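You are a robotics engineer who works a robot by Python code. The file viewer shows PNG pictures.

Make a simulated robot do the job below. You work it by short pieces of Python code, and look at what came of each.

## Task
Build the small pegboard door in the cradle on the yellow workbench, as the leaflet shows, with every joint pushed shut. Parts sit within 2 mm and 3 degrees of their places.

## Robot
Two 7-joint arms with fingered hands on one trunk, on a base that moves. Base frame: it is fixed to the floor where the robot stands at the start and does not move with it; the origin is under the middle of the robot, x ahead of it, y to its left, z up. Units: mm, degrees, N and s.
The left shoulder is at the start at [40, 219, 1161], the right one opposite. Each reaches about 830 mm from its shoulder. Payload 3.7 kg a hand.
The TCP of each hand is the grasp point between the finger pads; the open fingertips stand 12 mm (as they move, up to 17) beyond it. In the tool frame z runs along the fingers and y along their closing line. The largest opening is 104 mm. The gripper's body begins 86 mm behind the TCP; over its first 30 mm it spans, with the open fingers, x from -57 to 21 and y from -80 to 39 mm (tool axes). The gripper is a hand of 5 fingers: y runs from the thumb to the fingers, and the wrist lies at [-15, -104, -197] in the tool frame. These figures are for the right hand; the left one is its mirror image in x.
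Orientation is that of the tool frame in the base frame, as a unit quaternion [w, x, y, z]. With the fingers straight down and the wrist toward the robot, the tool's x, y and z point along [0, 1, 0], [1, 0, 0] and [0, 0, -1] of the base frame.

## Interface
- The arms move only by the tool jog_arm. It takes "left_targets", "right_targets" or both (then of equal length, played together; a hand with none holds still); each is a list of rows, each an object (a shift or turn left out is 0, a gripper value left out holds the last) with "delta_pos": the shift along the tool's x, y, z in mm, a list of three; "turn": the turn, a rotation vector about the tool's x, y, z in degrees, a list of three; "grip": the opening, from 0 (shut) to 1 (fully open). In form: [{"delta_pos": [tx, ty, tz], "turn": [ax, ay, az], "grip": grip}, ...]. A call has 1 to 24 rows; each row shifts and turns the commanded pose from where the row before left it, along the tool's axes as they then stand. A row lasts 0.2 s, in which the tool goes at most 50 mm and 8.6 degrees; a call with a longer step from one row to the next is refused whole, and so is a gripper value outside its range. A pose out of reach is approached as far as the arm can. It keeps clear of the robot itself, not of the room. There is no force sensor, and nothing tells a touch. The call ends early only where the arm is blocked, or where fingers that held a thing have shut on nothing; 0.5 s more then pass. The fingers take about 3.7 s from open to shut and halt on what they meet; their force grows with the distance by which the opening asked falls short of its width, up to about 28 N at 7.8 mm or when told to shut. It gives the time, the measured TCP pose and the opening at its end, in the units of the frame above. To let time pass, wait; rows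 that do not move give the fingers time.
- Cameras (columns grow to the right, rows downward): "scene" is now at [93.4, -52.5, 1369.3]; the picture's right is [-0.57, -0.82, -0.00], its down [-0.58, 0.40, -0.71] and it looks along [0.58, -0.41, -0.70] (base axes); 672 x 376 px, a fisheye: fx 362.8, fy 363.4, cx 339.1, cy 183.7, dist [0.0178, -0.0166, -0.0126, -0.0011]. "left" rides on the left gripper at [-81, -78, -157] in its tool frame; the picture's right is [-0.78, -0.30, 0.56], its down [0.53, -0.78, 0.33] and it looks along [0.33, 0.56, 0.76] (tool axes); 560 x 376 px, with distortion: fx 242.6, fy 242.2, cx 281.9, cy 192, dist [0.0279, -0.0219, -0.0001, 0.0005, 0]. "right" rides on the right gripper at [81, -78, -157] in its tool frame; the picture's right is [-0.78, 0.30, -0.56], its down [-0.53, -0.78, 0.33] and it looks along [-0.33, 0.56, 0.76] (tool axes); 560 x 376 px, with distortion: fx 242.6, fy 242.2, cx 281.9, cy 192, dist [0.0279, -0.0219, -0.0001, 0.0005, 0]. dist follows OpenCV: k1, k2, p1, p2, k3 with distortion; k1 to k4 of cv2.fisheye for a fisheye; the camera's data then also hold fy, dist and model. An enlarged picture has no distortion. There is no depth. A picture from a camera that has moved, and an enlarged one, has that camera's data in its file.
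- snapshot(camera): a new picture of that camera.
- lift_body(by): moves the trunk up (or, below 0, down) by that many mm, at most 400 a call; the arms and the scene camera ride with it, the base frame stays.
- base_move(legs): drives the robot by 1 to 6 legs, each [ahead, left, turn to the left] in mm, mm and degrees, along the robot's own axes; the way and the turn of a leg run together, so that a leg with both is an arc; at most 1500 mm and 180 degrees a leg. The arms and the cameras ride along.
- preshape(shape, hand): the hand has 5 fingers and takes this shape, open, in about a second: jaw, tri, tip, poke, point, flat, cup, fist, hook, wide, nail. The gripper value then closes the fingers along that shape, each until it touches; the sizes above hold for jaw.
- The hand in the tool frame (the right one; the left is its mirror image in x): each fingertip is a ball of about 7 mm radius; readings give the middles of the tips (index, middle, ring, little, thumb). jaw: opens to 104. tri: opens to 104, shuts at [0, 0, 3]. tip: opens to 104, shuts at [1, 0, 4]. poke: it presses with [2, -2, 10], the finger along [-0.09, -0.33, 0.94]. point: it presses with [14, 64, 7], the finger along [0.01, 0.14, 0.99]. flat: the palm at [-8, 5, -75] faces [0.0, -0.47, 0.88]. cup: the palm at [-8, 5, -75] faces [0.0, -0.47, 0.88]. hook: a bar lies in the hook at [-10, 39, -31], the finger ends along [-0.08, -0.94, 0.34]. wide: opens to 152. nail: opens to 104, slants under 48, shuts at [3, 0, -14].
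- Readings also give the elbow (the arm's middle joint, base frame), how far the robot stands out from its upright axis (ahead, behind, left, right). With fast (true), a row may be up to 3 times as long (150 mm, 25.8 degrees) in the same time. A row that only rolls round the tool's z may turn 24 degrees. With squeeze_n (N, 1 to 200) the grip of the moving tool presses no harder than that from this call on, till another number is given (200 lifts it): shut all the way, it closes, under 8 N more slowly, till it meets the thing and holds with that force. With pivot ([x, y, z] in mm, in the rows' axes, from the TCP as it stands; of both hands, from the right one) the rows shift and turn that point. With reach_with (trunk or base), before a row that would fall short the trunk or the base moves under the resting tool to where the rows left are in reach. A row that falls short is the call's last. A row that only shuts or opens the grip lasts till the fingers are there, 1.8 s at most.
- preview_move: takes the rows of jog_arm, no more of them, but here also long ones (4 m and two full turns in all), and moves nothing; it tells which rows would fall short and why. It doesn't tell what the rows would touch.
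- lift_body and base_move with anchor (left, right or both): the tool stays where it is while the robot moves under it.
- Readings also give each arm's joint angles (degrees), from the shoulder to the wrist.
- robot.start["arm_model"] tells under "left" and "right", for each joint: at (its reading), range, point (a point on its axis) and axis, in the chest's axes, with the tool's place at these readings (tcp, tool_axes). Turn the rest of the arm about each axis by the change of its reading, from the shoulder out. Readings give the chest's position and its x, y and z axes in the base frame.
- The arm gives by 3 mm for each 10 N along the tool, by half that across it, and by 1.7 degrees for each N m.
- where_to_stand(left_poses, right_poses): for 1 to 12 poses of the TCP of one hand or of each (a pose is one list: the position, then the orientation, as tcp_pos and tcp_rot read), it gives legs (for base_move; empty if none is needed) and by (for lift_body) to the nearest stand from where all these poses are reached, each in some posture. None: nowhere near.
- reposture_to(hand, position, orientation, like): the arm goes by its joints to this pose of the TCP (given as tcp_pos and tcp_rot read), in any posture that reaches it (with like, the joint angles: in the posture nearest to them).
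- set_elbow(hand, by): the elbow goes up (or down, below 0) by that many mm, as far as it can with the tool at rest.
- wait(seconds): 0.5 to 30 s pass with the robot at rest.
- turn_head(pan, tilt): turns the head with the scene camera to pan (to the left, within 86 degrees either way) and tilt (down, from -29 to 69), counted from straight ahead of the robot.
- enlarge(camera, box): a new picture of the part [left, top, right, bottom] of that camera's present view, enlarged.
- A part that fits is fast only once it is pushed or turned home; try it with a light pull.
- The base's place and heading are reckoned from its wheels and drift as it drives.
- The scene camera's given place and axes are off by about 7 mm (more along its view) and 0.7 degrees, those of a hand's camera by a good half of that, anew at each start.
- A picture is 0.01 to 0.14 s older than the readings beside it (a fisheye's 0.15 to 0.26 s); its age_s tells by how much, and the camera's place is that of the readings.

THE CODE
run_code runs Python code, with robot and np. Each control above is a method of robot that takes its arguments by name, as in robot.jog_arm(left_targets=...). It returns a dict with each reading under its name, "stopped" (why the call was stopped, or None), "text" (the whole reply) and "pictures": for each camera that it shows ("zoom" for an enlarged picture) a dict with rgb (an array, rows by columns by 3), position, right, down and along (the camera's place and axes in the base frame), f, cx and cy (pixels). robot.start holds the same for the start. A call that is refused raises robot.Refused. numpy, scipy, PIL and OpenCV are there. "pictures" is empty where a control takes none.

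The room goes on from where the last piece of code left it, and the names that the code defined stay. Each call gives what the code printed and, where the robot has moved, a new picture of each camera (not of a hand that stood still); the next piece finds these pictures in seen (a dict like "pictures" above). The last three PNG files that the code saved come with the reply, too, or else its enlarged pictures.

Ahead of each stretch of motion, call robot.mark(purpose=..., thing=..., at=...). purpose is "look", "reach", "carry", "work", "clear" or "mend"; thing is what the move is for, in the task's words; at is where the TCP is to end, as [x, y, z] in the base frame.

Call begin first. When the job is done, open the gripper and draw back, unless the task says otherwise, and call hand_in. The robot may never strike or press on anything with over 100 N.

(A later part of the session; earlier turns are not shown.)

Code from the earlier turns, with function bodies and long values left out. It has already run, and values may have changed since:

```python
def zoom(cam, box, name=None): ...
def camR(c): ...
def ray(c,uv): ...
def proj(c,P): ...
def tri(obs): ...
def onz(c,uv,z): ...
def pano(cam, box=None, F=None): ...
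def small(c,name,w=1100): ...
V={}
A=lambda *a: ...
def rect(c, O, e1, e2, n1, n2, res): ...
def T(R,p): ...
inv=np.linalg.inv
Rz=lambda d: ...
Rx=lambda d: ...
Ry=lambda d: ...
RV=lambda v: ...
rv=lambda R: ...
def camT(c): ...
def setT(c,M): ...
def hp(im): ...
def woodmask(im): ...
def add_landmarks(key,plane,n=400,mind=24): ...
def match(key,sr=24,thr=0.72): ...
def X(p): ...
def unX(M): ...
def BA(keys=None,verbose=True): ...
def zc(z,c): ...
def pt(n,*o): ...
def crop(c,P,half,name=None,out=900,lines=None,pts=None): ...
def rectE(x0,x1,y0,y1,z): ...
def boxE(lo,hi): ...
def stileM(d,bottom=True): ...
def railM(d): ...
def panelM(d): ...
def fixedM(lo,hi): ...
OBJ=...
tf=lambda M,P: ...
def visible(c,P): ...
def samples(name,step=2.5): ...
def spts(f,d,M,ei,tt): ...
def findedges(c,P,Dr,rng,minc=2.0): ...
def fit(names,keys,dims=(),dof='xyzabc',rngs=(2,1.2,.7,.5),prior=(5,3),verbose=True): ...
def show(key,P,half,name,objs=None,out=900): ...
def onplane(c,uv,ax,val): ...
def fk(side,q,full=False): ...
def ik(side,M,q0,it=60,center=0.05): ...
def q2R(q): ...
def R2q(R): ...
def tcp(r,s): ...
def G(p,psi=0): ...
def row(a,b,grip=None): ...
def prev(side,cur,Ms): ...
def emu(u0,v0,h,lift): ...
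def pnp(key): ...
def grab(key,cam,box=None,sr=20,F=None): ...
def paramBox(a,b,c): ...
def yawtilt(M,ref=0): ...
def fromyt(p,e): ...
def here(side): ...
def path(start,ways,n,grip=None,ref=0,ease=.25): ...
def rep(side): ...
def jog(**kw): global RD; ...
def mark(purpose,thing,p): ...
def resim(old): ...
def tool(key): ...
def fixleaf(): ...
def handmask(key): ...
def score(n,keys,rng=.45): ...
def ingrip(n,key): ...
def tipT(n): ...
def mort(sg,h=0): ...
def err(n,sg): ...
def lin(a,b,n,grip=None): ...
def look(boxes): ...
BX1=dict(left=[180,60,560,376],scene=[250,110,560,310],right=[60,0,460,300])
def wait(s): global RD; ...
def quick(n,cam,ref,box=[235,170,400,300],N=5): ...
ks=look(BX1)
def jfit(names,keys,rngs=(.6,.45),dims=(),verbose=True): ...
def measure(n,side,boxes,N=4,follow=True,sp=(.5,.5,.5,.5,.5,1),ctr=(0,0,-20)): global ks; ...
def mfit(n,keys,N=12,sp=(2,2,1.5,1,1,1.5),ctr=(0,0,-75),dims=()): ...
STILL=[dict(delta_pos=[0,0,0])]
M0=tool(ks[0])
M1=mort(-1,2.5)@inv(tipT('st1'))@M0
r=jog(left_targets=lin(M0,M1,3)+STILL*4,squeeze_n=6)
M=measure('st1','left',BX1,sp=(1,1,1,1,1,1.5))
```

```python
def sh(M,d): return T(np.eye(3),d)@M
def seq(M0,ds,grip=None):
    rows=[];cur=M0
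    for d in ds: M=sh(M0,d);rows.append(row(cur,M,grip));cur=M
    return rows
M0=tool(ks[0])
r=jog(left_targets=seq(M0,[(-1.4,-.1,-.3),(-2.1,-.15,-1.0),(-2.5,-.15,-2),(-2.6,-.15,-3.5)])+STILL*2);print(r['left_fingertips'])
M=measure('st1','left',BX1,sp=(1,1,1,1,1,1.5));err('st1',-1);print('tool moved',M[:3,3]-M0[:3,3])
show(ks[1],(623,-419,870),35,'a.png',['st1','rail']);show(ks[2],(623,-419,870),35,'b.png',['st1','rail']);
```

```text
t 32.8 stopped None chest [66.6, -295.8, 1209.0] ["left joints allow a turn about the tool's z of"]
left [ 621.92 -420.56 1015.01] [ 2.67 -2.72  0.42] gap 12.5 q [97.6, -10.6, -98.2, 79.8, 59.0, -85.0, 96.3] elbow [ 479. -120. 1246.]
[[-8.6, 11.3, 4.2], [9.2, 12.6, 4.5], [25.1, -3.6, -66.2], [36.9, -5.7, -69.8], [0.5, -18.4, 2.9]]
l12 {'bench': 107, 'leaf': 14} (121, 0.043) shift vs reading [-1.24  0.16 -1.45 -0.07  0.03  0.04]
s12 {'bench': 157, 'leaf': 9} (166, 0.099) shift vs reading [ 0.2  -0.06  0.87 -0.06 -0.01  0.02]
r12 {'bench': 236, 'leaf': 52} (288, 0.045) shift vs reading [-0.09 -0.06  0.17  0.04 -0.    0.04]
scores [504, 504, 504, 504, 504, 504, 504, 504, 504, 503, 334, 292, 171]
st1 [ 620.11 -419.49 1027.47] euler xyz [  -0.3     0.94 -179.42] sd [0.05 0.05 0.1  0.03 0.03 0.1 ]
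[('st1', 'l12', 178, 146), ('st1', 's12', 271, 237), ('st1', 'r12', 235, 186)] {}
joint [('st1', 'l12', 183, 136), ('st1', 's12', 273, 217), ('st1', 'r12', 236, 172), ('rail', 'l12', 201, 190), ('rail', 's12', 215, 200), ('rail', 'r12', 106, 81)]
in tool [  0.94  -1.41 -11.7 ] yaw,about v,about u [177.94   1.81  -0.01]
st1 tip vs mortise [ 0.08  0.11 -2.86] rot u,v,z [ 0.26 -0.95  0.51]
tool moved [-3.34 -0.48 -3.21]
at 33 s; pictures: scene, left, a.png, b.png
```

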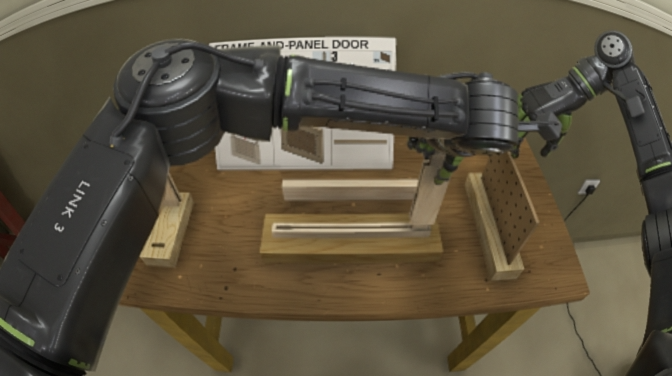

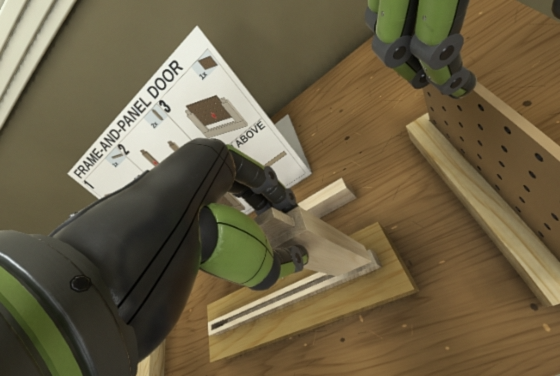

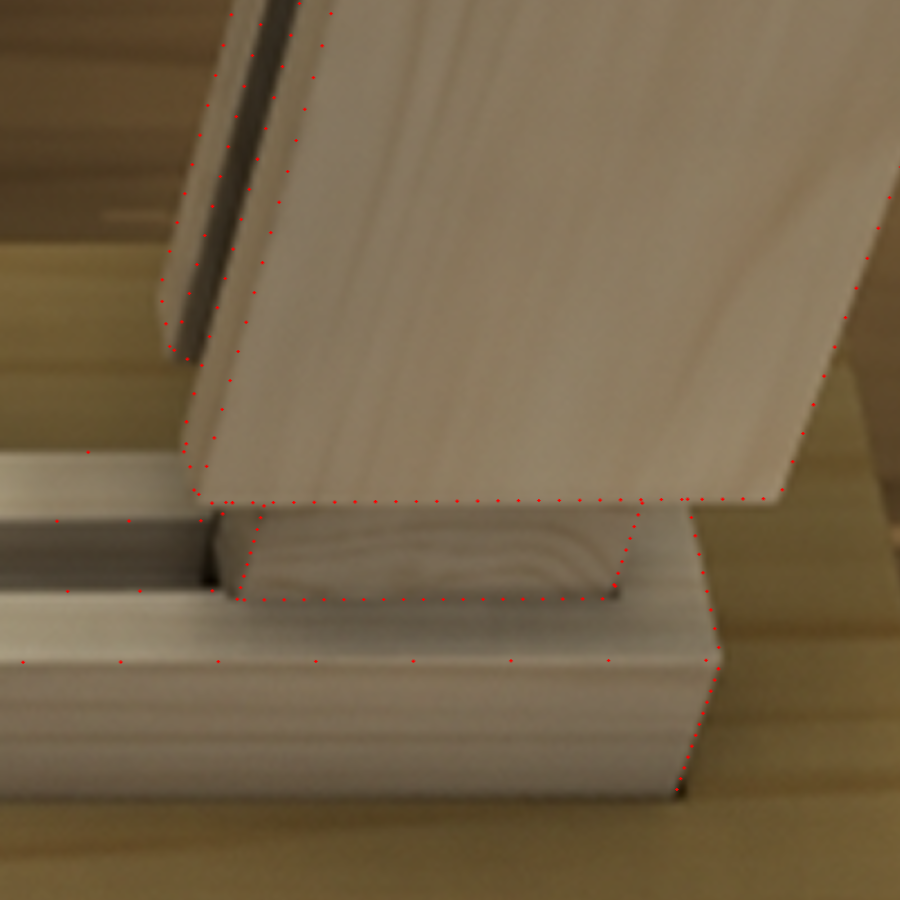

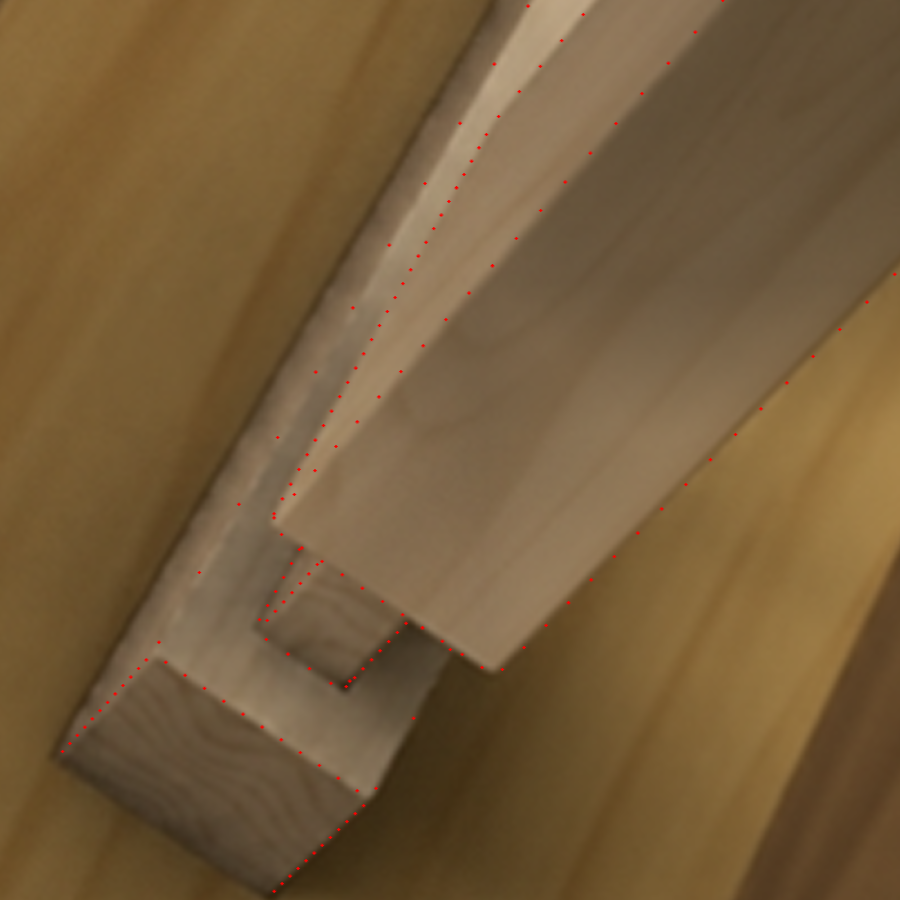

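```python
mark('work','push the first stile home in the bottom rail',(624,-420,992))
M0=tool(ks[0]);K=inv(tipT('st1'))@M0
Ma=mort(-1,-6)@K;Mb=mort(-1,-15)@K;Mc=mort(-1,-29)@K
r=jog(left_targets=lin(M0,Ma,2)+lin(Ma,Mb,2))
r=jog(left_targets=lin(Mb,Mc,5)+STILL*2,squeeze_n=22);print(r['left_fingertips'])
M=measure('st1','left',BX1,sp=(1,1,2,1,1,1.5));err('st1',-1);print('tool err',unX(inv(Mc)@M))
show(ks[1],(623,-419,860),35,'a.png',[]);show(ks[2],(623,-419,860),35,'b.png',[]);show(ks[1],(623,-419,930),110,'c.png',['st1','rail']);
```

```text
t 33.9 stopped None chest [65.8, -296.3, 1212.3] ["left joints allow a turn about the tool's z of"]
left [ 625.92 -420.45 1005.51] [ 2.03 -1.74  0.42] gap 12.4 q [90.3, -9.9, -92.6, 78.8, 51.7, -88.4, 91.9] elbow [ 483. -113. 1215.]
t 35.5 stopped None chest [66.3, -295.6, 1212.6] ["left joints allow a turn about the tool's z of"]
left [ 624.53 -419.88  991.61] [ 2.09 -1.72  0.01] gap 11.3 q [88.9, -9.9, -93.4, 78.4, 50.6, -87.5, 92.4] elbow [ 477. -115. 1208.]
[[-8.6, 11.3, 4.2], [10.3, 11.8, 4.3], [25.0, -3.9, -65.4], [36.9, -5.7, -69.8], [1.4, -16.8, 3.0]]
l13 {'bench': 84, 'leaf': 13} (97, 0.045) shift vs reading [ 0.21  0.47 -0.27  0.1  -0.1  -0.04]
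s13 {'bench': 144, 'leaf': 1} (145, 0.079) shift vs reading [-0.1   0.21 -0.1  -0.    0.02  0.01]
r13 {'bench': 228, 'leaf': 52} (280, 0.056) shift vs reading [-0.23 -0.08  0.14  0.04  0.01  0.04]
scores [479, 478, 477, 477, 477, 477, 475, 475, 473, 305, 300, 226, 136]
st1 [ 623.66 -418.67 1005.74] euler xyz [  -0.02   -0.13 -179.94] sd [0.05 0.05 0.11 0.03 0.03 0.12]
[('st1', 'l13', 186, 161), ('st1', 's13', 262, 236), ('st1', 'r13', 217, 152)] {}
joint [('st1', 'l13', 186, 138), ('st1', 's13', 261, 226), ('st1', 'r13', 220, 142), ('rail', 'l13', 200, 180), ('rail', 's13', 197, 188), ('rail', 'r13', 80, 54)]
in tool [  1.08  -1.13 -13.23] yaw,about v,about u [177.93   1.93  -0.03]
st1 tip vs mortise [  0.42   0.09 -24.67] rot u,v,z [-0.05  0.11  0.05]
tool err [ 0.08  0.61 -2.78 -0.01 -0.03 -0.07]
at 35 s; pictures: scene, left, a.png, b.png, c.png
```

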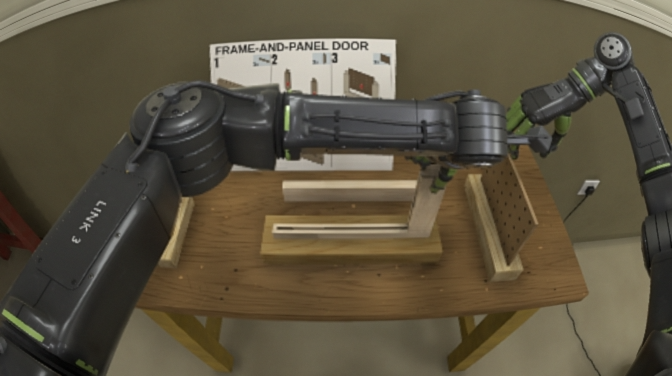

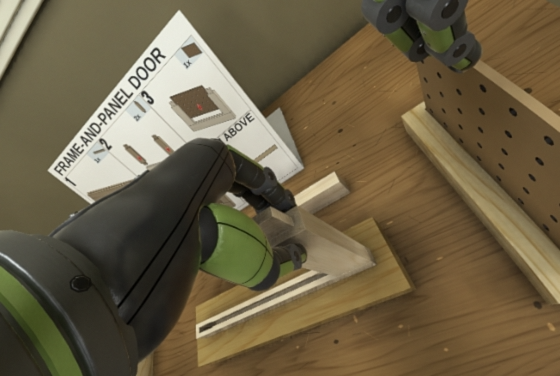

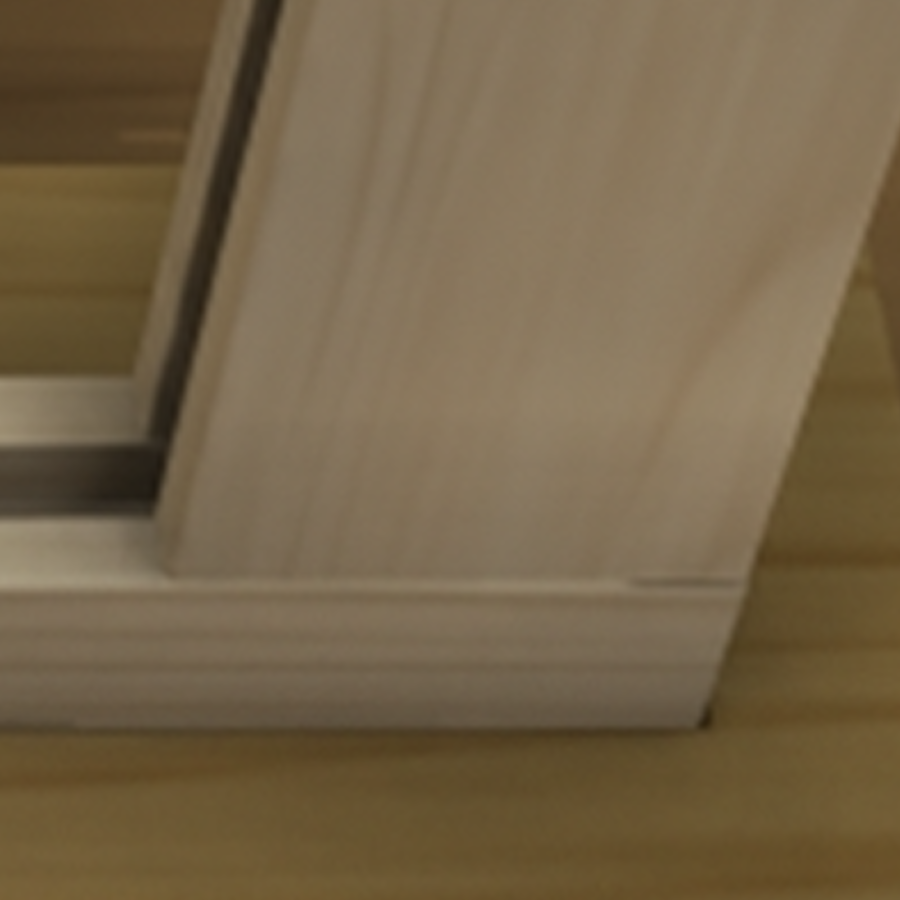

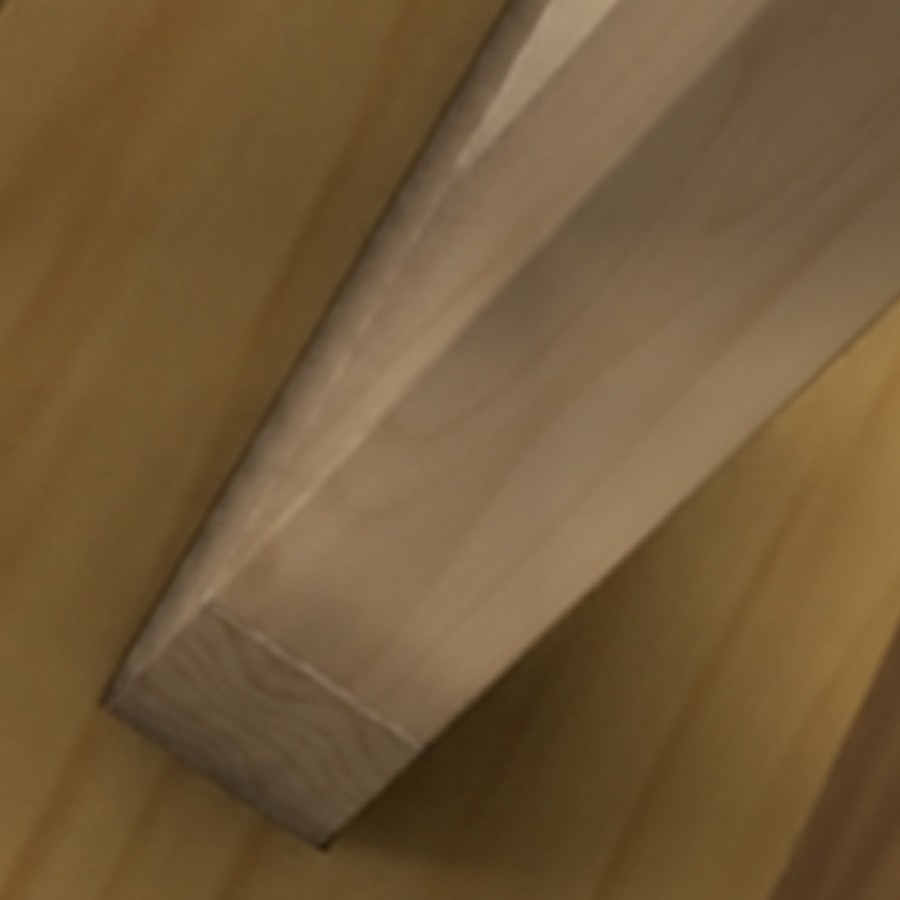

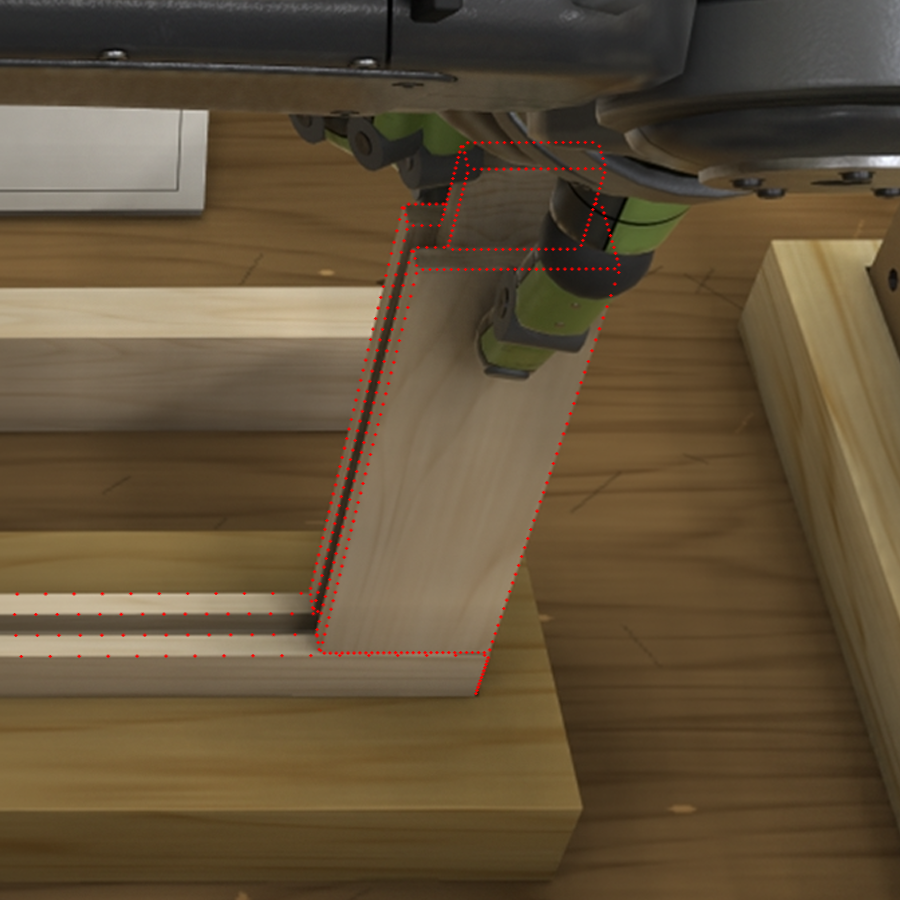

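```python
M0=tool(ks[0])
r=jog(left_targets=seq(M0,[(-.4,0,-3),(-.6,0,-6)])+STILL*2,squeeze_n=28);print(r['left_fingertips'])
M=measure('st1','left',BX1,N=0,follow=False);err('st1',-1);print('tool moved',M[:3,3]-M0[:3,3])
R0_=OBJ['rail'][1].copy();jfit(['st1','rail'],ks);print('rail moved',unX(inv(R0_)@OBJ['rail'][1]));err('st1',-1)
show(ks[1],(623,-419,860),35,'a.png',[]);show(ks[2],(623,-419,860),35,'b.png',[]);
```

```text
t 36.7 stopped None chest [64.8, -294.9, 1212.2] ["left joints allow a turn about the tool's z of"]
left [ 624.77 -421.58  990.51] [ 2.34 -1.71  0.02] gap 9.6 q [86.4, -10.0, -91.0, 78.2, 47.7, -89.2, 91.0] elbow [ 482. -117. 1190.]
[[-11.0, 10.4, 4.9], [4.4, 12.5, 4.5], [25.0, -3.9, -65.4], [36.6, -6.1, -71.1], [1.5, -15.8, 3.5]]
l14 {'bench': 84, 'leaf': 12} (96, 0.05) shift vs reading [-0.64 -0.27 -0.37  0.02  0.05  0.01]
s14 {'bench': 137, 'leaf': 0} (137, 0.091) shift vs reading [ 0.35 -0.17  0.1  -0.02  0.    0.03]
r14 {'bench': 225, 'leaf': 52} (277, 0.069) shift vs reading [ 0.22  1.16  1.38 -0.01 -0.13 -0.01]
scores [457, 456, 450, 449, 439, 438, 437, 292, 288]
st1 [ 623.1  -419.13 1005.06] euler xyz [  0.02  -0.   179.46] sd [0.05 0.05 0.12 0.04 0.04 0.11]
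[('st1', 'l14', 168, 143), ('st1', 's14', 234, 217), ('st1', 'r14', 212, 133)] {}
joint [('st1', 'l14', 172, 130), ('st1', 's14', 238, 215), ('st1', 'r14', 212, 118), ('rail', 'l14', 189, 161), ('rail', 's14', 197, 168), ('rail', 'r14', 63, 48)]
in tool [  1.52  -0.51 -14.01] yaw,about v,about u [177.24   1.8    0.07]
st1 tip vs mortise [  0.24  -0.5  -25.46] rot u,v,z [-0.07 -0.01 -0.54]
tool moved [-1.1  -1.01 -1.58]
joint [('st1', 'l14', 169, 127), ('st1', 's14', 236, 215), ('st1', 'r14', 209, 118), ('rail', 'l14', 199, 189), ('rail', 's14', 197, 192), ('rail', 'r14', 68, 53)]
rail moved [ 0.11 -0.59 -0.1  -0.01  0.08 -0.09]
st1 tip vs mortise [  0.37   0.07 -25.31] rot u,v,z [-0.06 -0.08 -0.46]
at 37 s; pictures: scene, a.png, b.png
```

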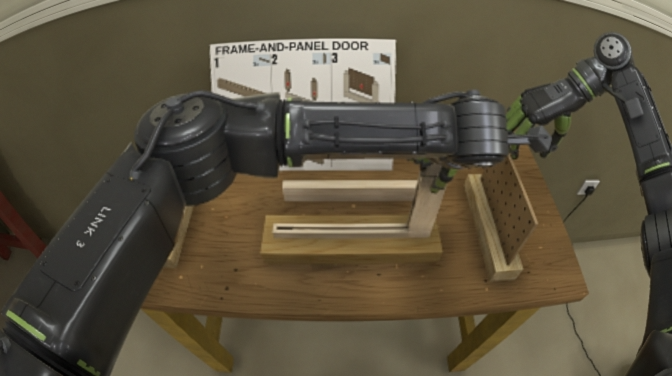

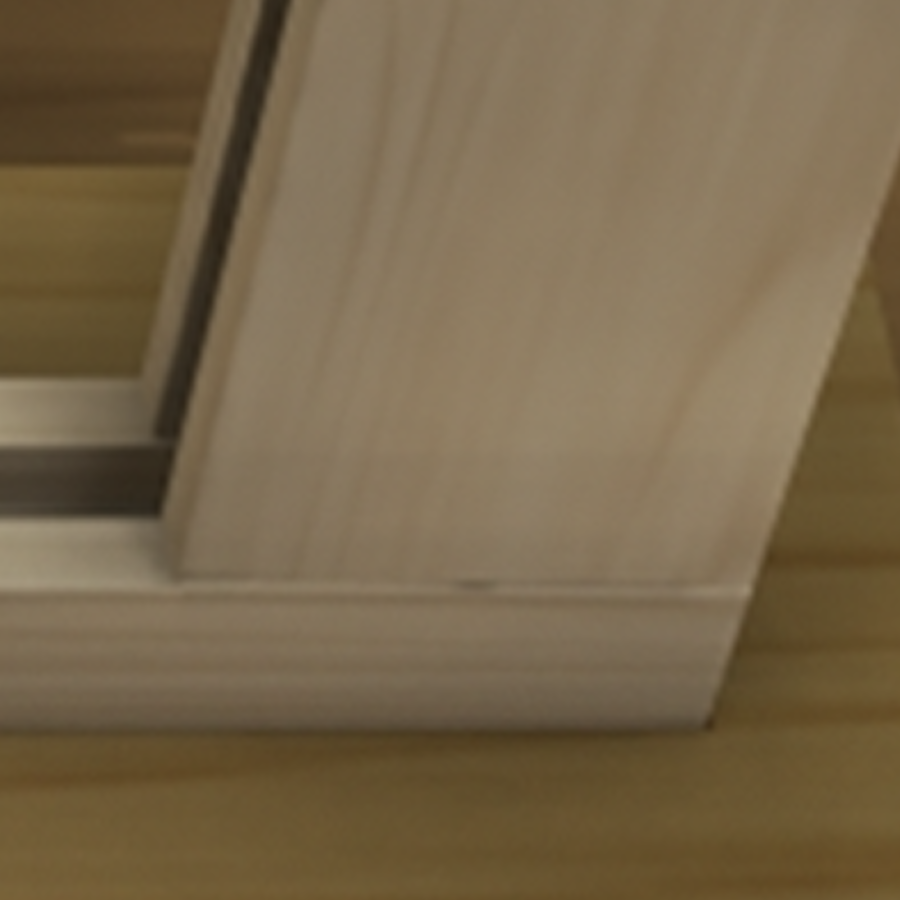

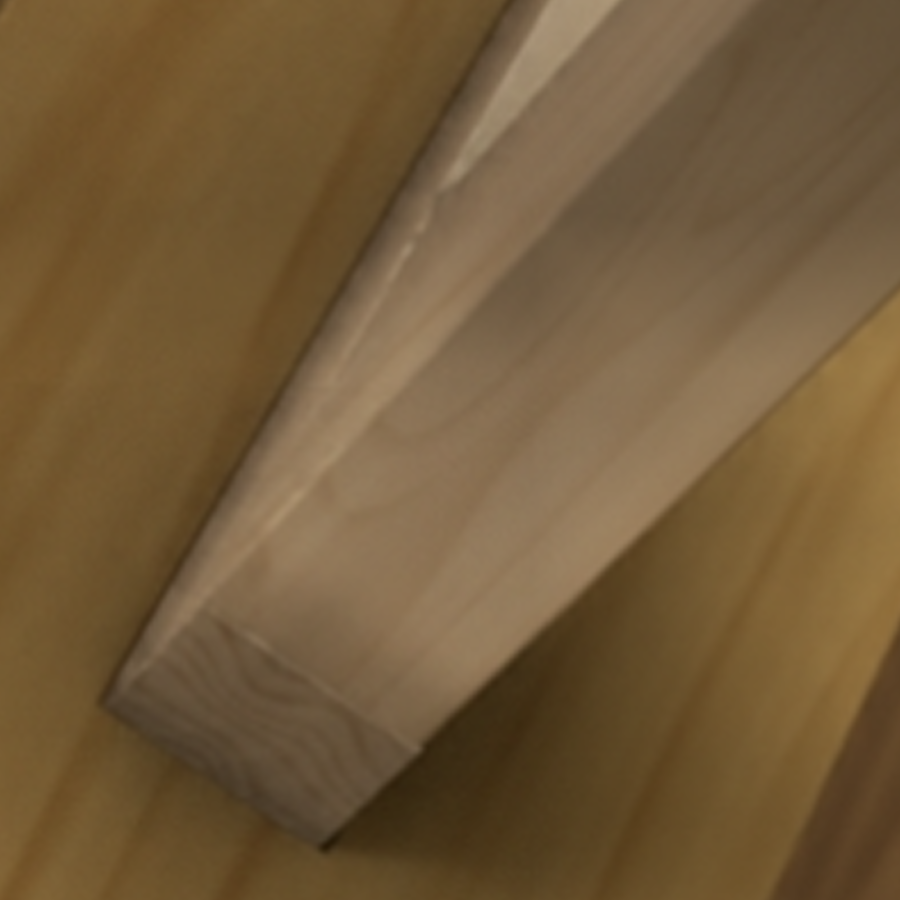

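```python
mark('work','try the first stile with a light pull',(624,-420,993))
M0=tool(ks[0])
r=jog(left_targets=seq(M0,[(0,.3,4),(0,.5,8),(0,.5,10.5)])+STILL*2,squeeze_n=10);print(r['left_fingertips'])
M=measure('st1','left',BX1,N=2,follow=False);err('st1',-1);print('tool moved',M[:3,3]-M0[:3,3])
R0_=OBJ['rail'][1].copy();fit('rail',ks,rngs=(2,1.2,.7));jfit(['st1','rail'],ks);print('rail moved',unX(inv(R0_)@OBJ['rail'][1]));err('st1',-1)
show(ks[1],(623,-419,860),35,'a.png',[]);show(ks[2],(623,-419,860),35,'b.png',[]);
```

```text
t 37.9 stopped None chest [65.0, -296.5, 1209.9] ["left joints allow a turn about the tool's z of"]
left [ 623.35 -420.08  994.51] [ 2.18 -1.6   0.24] gap 12.0 q [86.8, -9.7, -90.5, 79.0, 48.2, -89.9, 90.8] elbow [ 481. -115. 1193.]
[[-9.5, 12.1, 4.0], [7.0, 12.2, 2.9], [25.0, -3.9, -65.4], [36.6, -6.1, -71.1], [1.2, -17.8, 3.2]]
l15 {'bench': 91, 'leaf': 13} (104, 0.05) shift vs reading [-0.17  0.81  0.19 -0.02 -0.07  0.  ]
s15 {'bench': 144, 'leaf': 0} (144, 0.093) shift vs reading [-0.12  0.29  0.05  0.    0.02  0.01]
r15 {'bench': 228, 'leaf': 52} (280, 0.054) shift vs reading [ 0.45  0.85 -0.59  0.03 -0.06 -0.06]
scores [494, 494, 493, 492, 492, 492, 485, 484, 484, 469, 438]
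st1 [ 621.13 -417.31 1007.56] euler xyz [   0.49    0.54 -179.05] sd [0.04 0.05 0.09 0.03 0.03 0.1 ]
[('st1', 'l15', 179, 139), ('st1', 's15', 264, 241), ('st1', 'r15', 226, 178)] {}
joint [('st1', 'l15', 184, 139), ('st1', 's15', 267, 231), ('st1', 'r15', 229, 160), ('rail', 'l15', 199, 180), ('rail', 's15', 198, 191), ('rail', 'r15', 77, 12)]
in tool [  2.37  -1.95 -13.57] yaw,about v,about u [178.85   0.89  -0.66]
st1 tip vs mortise [  0.18   0.43 -22.61] rot u,v,z [-0.55 -0.64  0.97]
tool moved [-0.59  1.03  3.21]
rail [ 622.68 -291.36  856.25] euler xyz [-0.02 -0.4  -0.1 ] sd [0.04 0.07 0.09 0.04 0.29 0.02]
[('rail', 'l15', 201, 199), ('rail', 's15', 198, 193), ('rail', 'r15', 82, 48)] {}
joint [('st1', 'l15', 183, 129), ('st1', 's15', 264, 228), ('st1', 'r15', 224, 154), ('rail', 'l15', 201, 196), ('rail', 's15', 198, 190), ('rail', 'r15', 72, 49)]
rail moved [-0.36  0.17  0.18 -0.03 -0.48 -0.01]
st1 tip vs mortise [  0.25   0.33 -23.04] rot u,v,z [-0.5  -0.15  0.96]
at 38 s; pictures: scene, left, a.png, b.png
```

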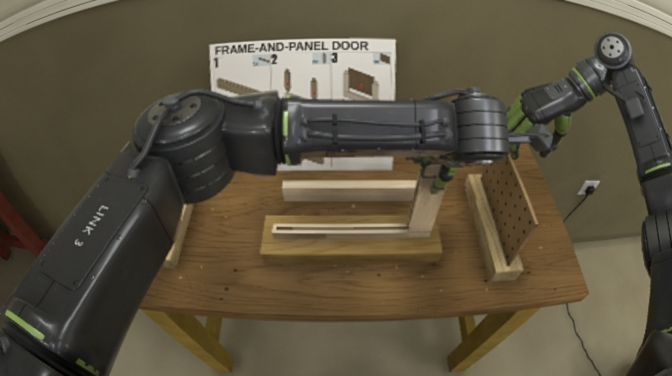

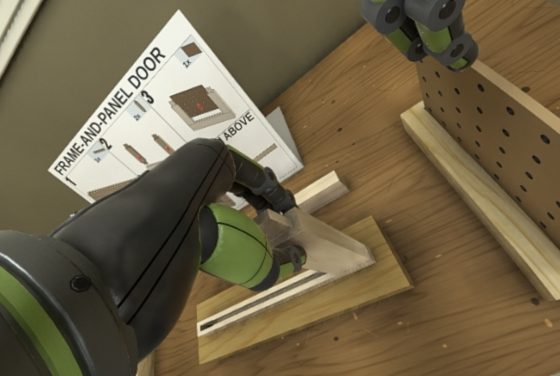

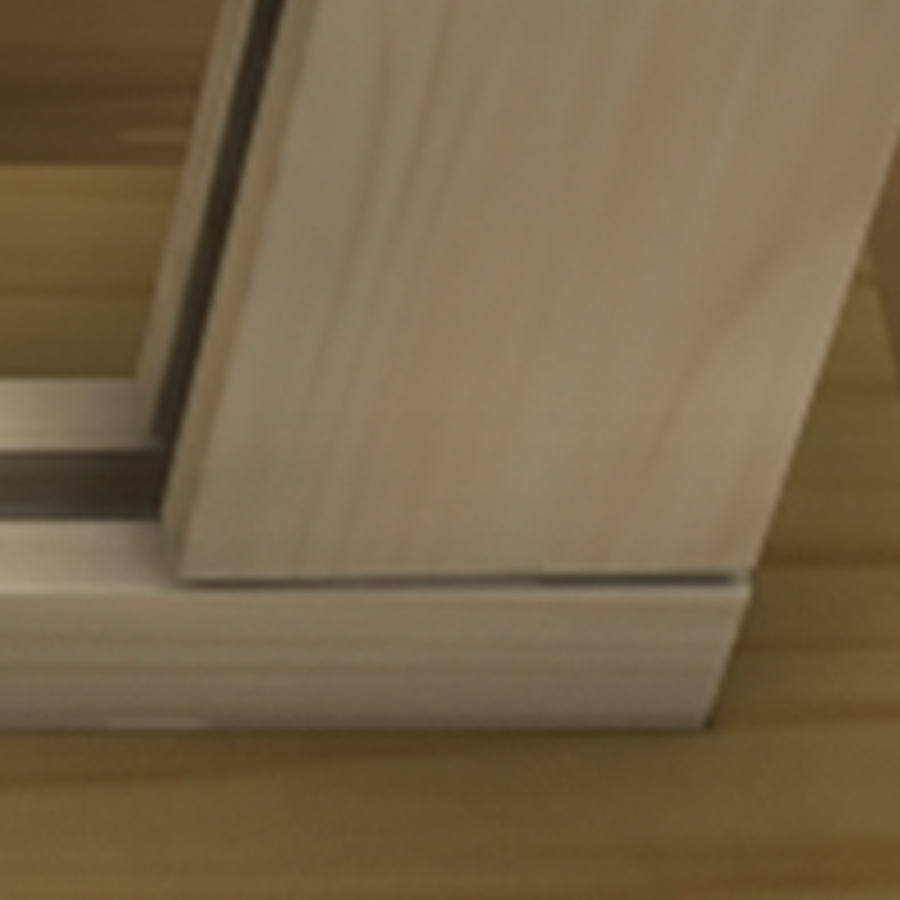

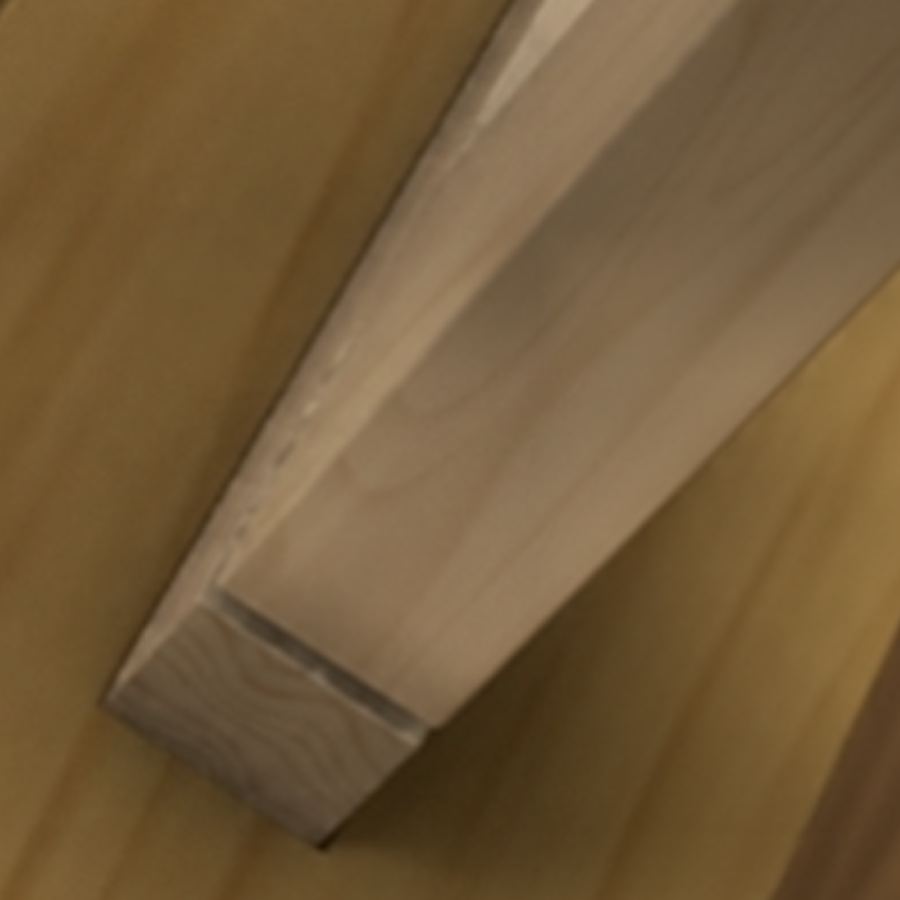

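```python
print('L from block',OBJ['st2'][1][2,3]-OBJ['blk'][1][2,3])
mark('work','press the first stile home again',(624,-420,990))
M0=tool(ks[0])
r=jog(left_targets=seq(M0,[(.6,-.6,-1.5),(1,-1,-3.2)])+STILL*2);print(r['left_fingertips'])
def both(n,sg):
    R0_=OBJ['rail'][1].copy();fit('rail',ks,rngs=(1.2,.7),verbose=False);jfit([n,'rail'],ks);print('rail',unX(OBJ['rail'][1]));return err(n,sg)
M=measure('st1','left',BX1,N=2);print('tool moved',M[:3,3]-M0[:3,3]);both('st1',-1)
show(ks[1],(623,-419,860),35,'a.png',[]);show(ks[2],(623,-419,860),35,'b.png',[]);
```

```text
L from block 149.87786244390873
t 38.8 stopped None chest [64.7, -296.4, 1210.0] ["left joints allow a turn about the tool's z of"]
left [ 624.77 -418.79  991.11] [ 2.18 -1.6   0.24] gap 13.3 q [86.5, -9.8, -90.6, 78.7, 47.9, -89.6, 90.7] elbow [ 482. -112. 1192.]
[[-7.7, 11.6, 4.5], [8.3, 12.5, 3.9], [25.0, -3.9, -65.4], [36.6, -6.1, -71.1], [2.0, -18.3, 2.9]]
l16 {'bench': 87, 'leaf': 12} (99, 0.05) shift vs reading [ 0.68  0.81 -0.15 -0.02 -0.09  0.07]
s16 {'bench': 144, 'leaf': 0} (144, 0.096) shift vs reading [-0.13  0.03  0.15 -0.01  0.02  0.01]
r16 {'bench': 226, 'leaf': 52} (278, 0.049) shift vs reading [ 0.53  0.76 -0.5   0.03 -0.06 -0.06]
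scores [451, 447, 444, 444, 444, 442, 442, 442, 374, 293, 290]
st1 [ 622.67 -416.58 1005.07] euler xyz [   0.75    0.08 -178.93] sd [0.05 0.05 0.11 0.03 0.04 0.1 ]
[('st1', 'l16', 161, 134), ('st1', 's16', 235, 218), ('st1', 'r16', 205, 148)] {}
joint [('st1', 'l16', 161, 126), ('st1', 's16', 247, 207), ('st1', 'r16', 206, 134), ('rail', 'l16', 198, 192), ('rail', 's16', 196, 183), ('rail', 'r16', 65, 22)]
in tool [  3.18  -1.29 -13.18] yaw,about v,about u [178.9    1.46  -0.83]
tool moved [ 0.97 -0.08 -2.35]
joint [('st1', 'l16', 176, 135), ('st1', 's16', 252, 211), ('st1', 'r16', 215, 137), ('rail', 'l16', 198, 189), ('rail', 's16', 195, 190), ('rail', 'r16', 72, 54)]
rail [ 622.74 -291.39  856.23   -0.01   -0.11   -0.07]
st1 tip vs mortise [  0.15   0.26 -25.53] rot u,v,z [-0.72  0.06  0.97]
at 39 s; pictures: scene, a.png, b.png
```

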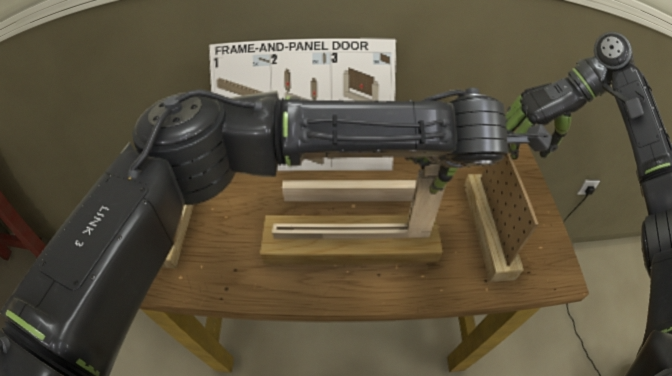

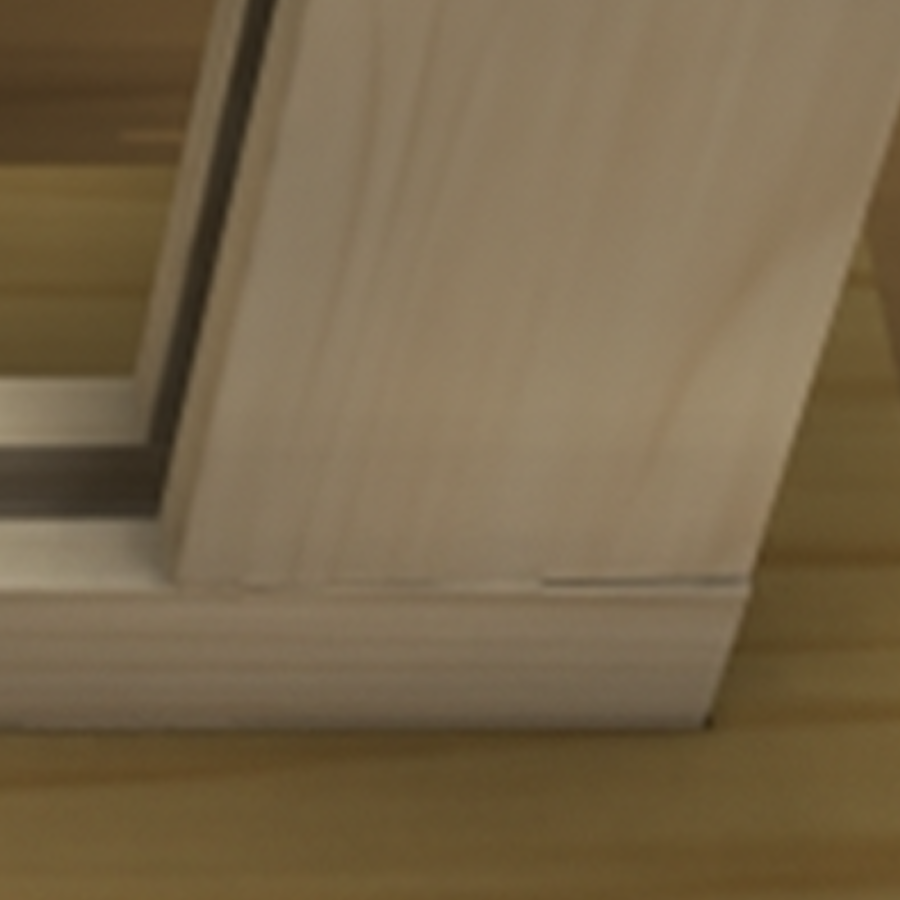

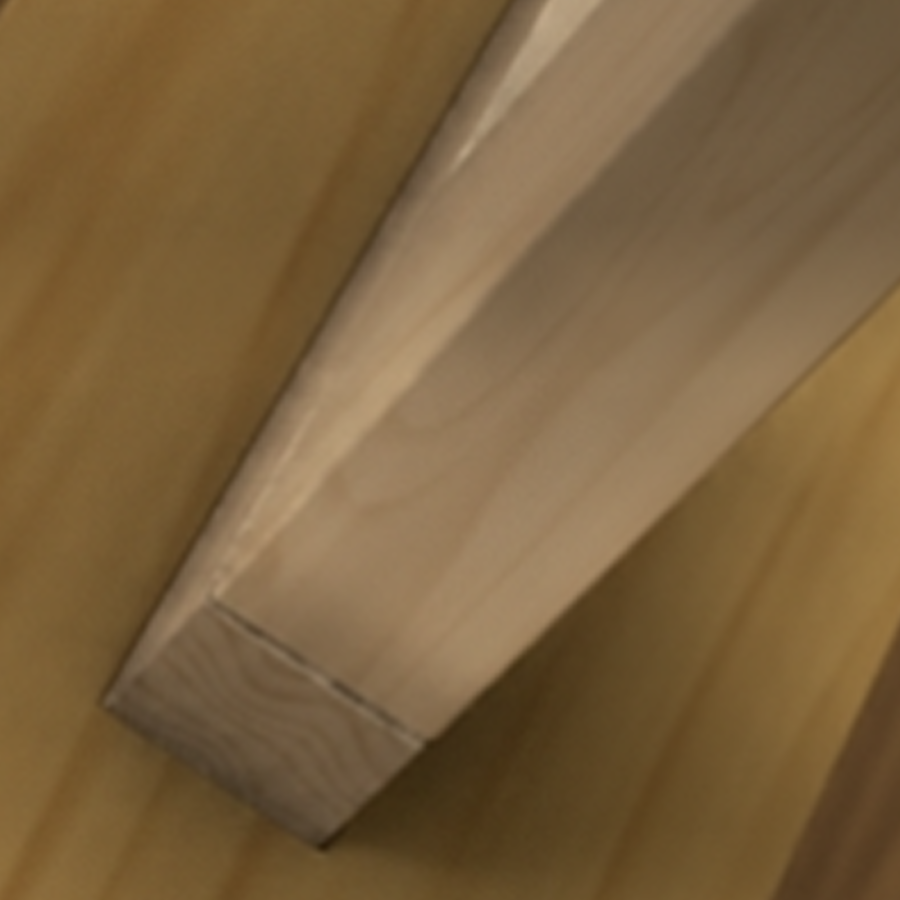

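```python
M0=tool(ks[0])
r=jog(left_targets=seq(M0,[(0,-1.2,-2),(0,-1.6,-6),(0,-1.6,-10),(0,-1.6,-12.5)])+STILL*2,squeeze_n=28)
M=measure('st1','left',BX1,N=2,follow=False,ctr=(0,0,-150));print('tool moved',M[:3,3]-M0[:3,3]);both('st1',-1)
show(ks[2],(623,-419,860),35,'c.png',[])
up=12.5+(M[2,3]-M0[2,3])+.8+2.5;print('up',up)
M0=M
r=jog(left_targets=seq(M0,[(0,0,up*.4),(0,0,up*.8),(0,0,up)])+STILL*2,squeeze_n=6)
M=measure('st1','left',BX1,N=2);print('tool moved',M[:3,3]-M0[:3,3]);both('st1',-1)
show(ks[1],(623,-419,860),35,'a.png',[]);show(ks[2],(623,-419,860),35,'b.png',[]);
```

```text
t 40.2 stopped None chest [64.1, -294.2, 1211.4] ["left joints allow a turn about the tool's z of"]
left [ 625.85 -423.36  986.21] [ 2.02 -1.9  -0.12] gap 11.7 q [85.8, -10.3, -90.9, 77.7, 47.0, -88.8, 90.7] elbow [ 482. -117. 1188.]
l17 {'bench': 82, 'leaf': 12} (94, 0.047) shift vs reading [ 0.73 -0.06 -0.72  0.   -0.    0.1 ]
s17 {'bench': 139, 'leaf': 0} (139, 0.088) shift vs reading [-1.02  0.08 -0.16 -0.01  0.02 -0.03]
r17 {'bench': 216, 'leaf': 52} (268, 0.081) shift vs reading [ 0.18  0.6   0.85 -0.08 -0.11  0.08]
scores [441, 440, 438, 437, 424, 422, 422, 303, 272, 265, 256]
st1 [ 623.02 -418.71 1005.35] euler xyz [   0.01   -0.1  -179.56] sd [0.05 0.05 0.11 0.04 0.03 0.11]
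[('st1', 'l17', 153, 131), ('st1', 's17', 254, 215), ('st1', 'r17', 207, 146)] {}
joint [('st1', 'l17', 155, 120), ('st1', 's17', 247, 183), ('st1', 'r17', 200, 137), ('rail', 'l17', 200, 191), ('rail', 's17', 197, 193), ('rail', 'r17', 81, 55)]
in tool [  4.72  -1.14 -17.15] yaw,about v,about u [178.39   2.02   0.19]
tool moved [ 0.43 -3.78 -3.7 ]
joint [('st1', 'l17', 171, 129), ('st1', 's17', 258, 193), ('st1', 'r17', 215, 139), ('rail', 'l17', 200, 193), ('rail', 's17', 197, 192), ('rail', 'r17', 81, 57)]
rail [ 622.79 -291.48  856.09    0.05    0.09   -0.04]
st1 tip vs mortise [ -0.03   0.44 -25.13] rot u,v,z [-0.06  0.04  0.46]
up 12.09826235037217
t 41.6 stopped None chest [66.6, -296.4, 1211.2] ["left joints allow a turn about the tool's z of"]
left [ 623.37 -422.56  988.51] [ 2.18 -1.35  0.29] gap 12.3 q [86.0, -10.2, -90.5, 78.2, 47.5, -89.7, 90.6] elbow [ 481. -118. 1192.]
l18 {'bench': 83, 'leaf': 12} (95, 0.047) shift vs reading [-0.8  -1.22 -1.46 -0.02 -0.01  0.05]
s18 {'bench': 140, 'leaf': 0} (140, 0.089) shift vs reading [-0.09  0.24  0.05 -0.    0.02  0.01]
r18 {'bench': 215, 'leaf': 52} (267, 0.039) shift vs reading [-0.54  1.86 -0.38  0.04 -0.05 -0.12]
scores [470, 470, 299, 298, 298, 293, 261, 255, 245, 243, 225]
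st1 [ 622.24 -419.74 1006.  ] euler xyz [  -0.19    0.28 -178.86] sd [0.05 0.05 0.11 0.03 0.04 0.11]
[('st1', 'l18', 181, 139), ('st1', 's18', 258, 237), ('st1', 'r18', 220, 160)] {}
joint [('st1', 'l18', 182, 125), ('st1', 's18', 262, 226), ('st1', 'r18', 221, 137), ('rail', 'l18', 199, 190), ('rail', 's18', 197, 192), ('rail', 'r18', 77, 52)]
in tool [  2.06  -1.36 -16.01] yaw,about v,about u [179.09   1.12   0.05]
tool moved [-0.88  1.73  1.93]
joint [('st1', 'l18', 182, 128), ('st1', 's18', 264, 226), ('st1', 'r18', 221, 137), ('rail', 'l18', 199, 189), ('rail', 's18', 197, 193), ('rail', 'r18', 77, 49)]
rail [ 622.75 -291.47  856.02    0.04   -0.26   -0.02]
st1 tip vs mortise [  0.28   0.02 -24.31] rot u,v,z [ 0.14 -0.05  1.2 ]
at 42 s; pictures: scene, c.png, a.png, b.png
```

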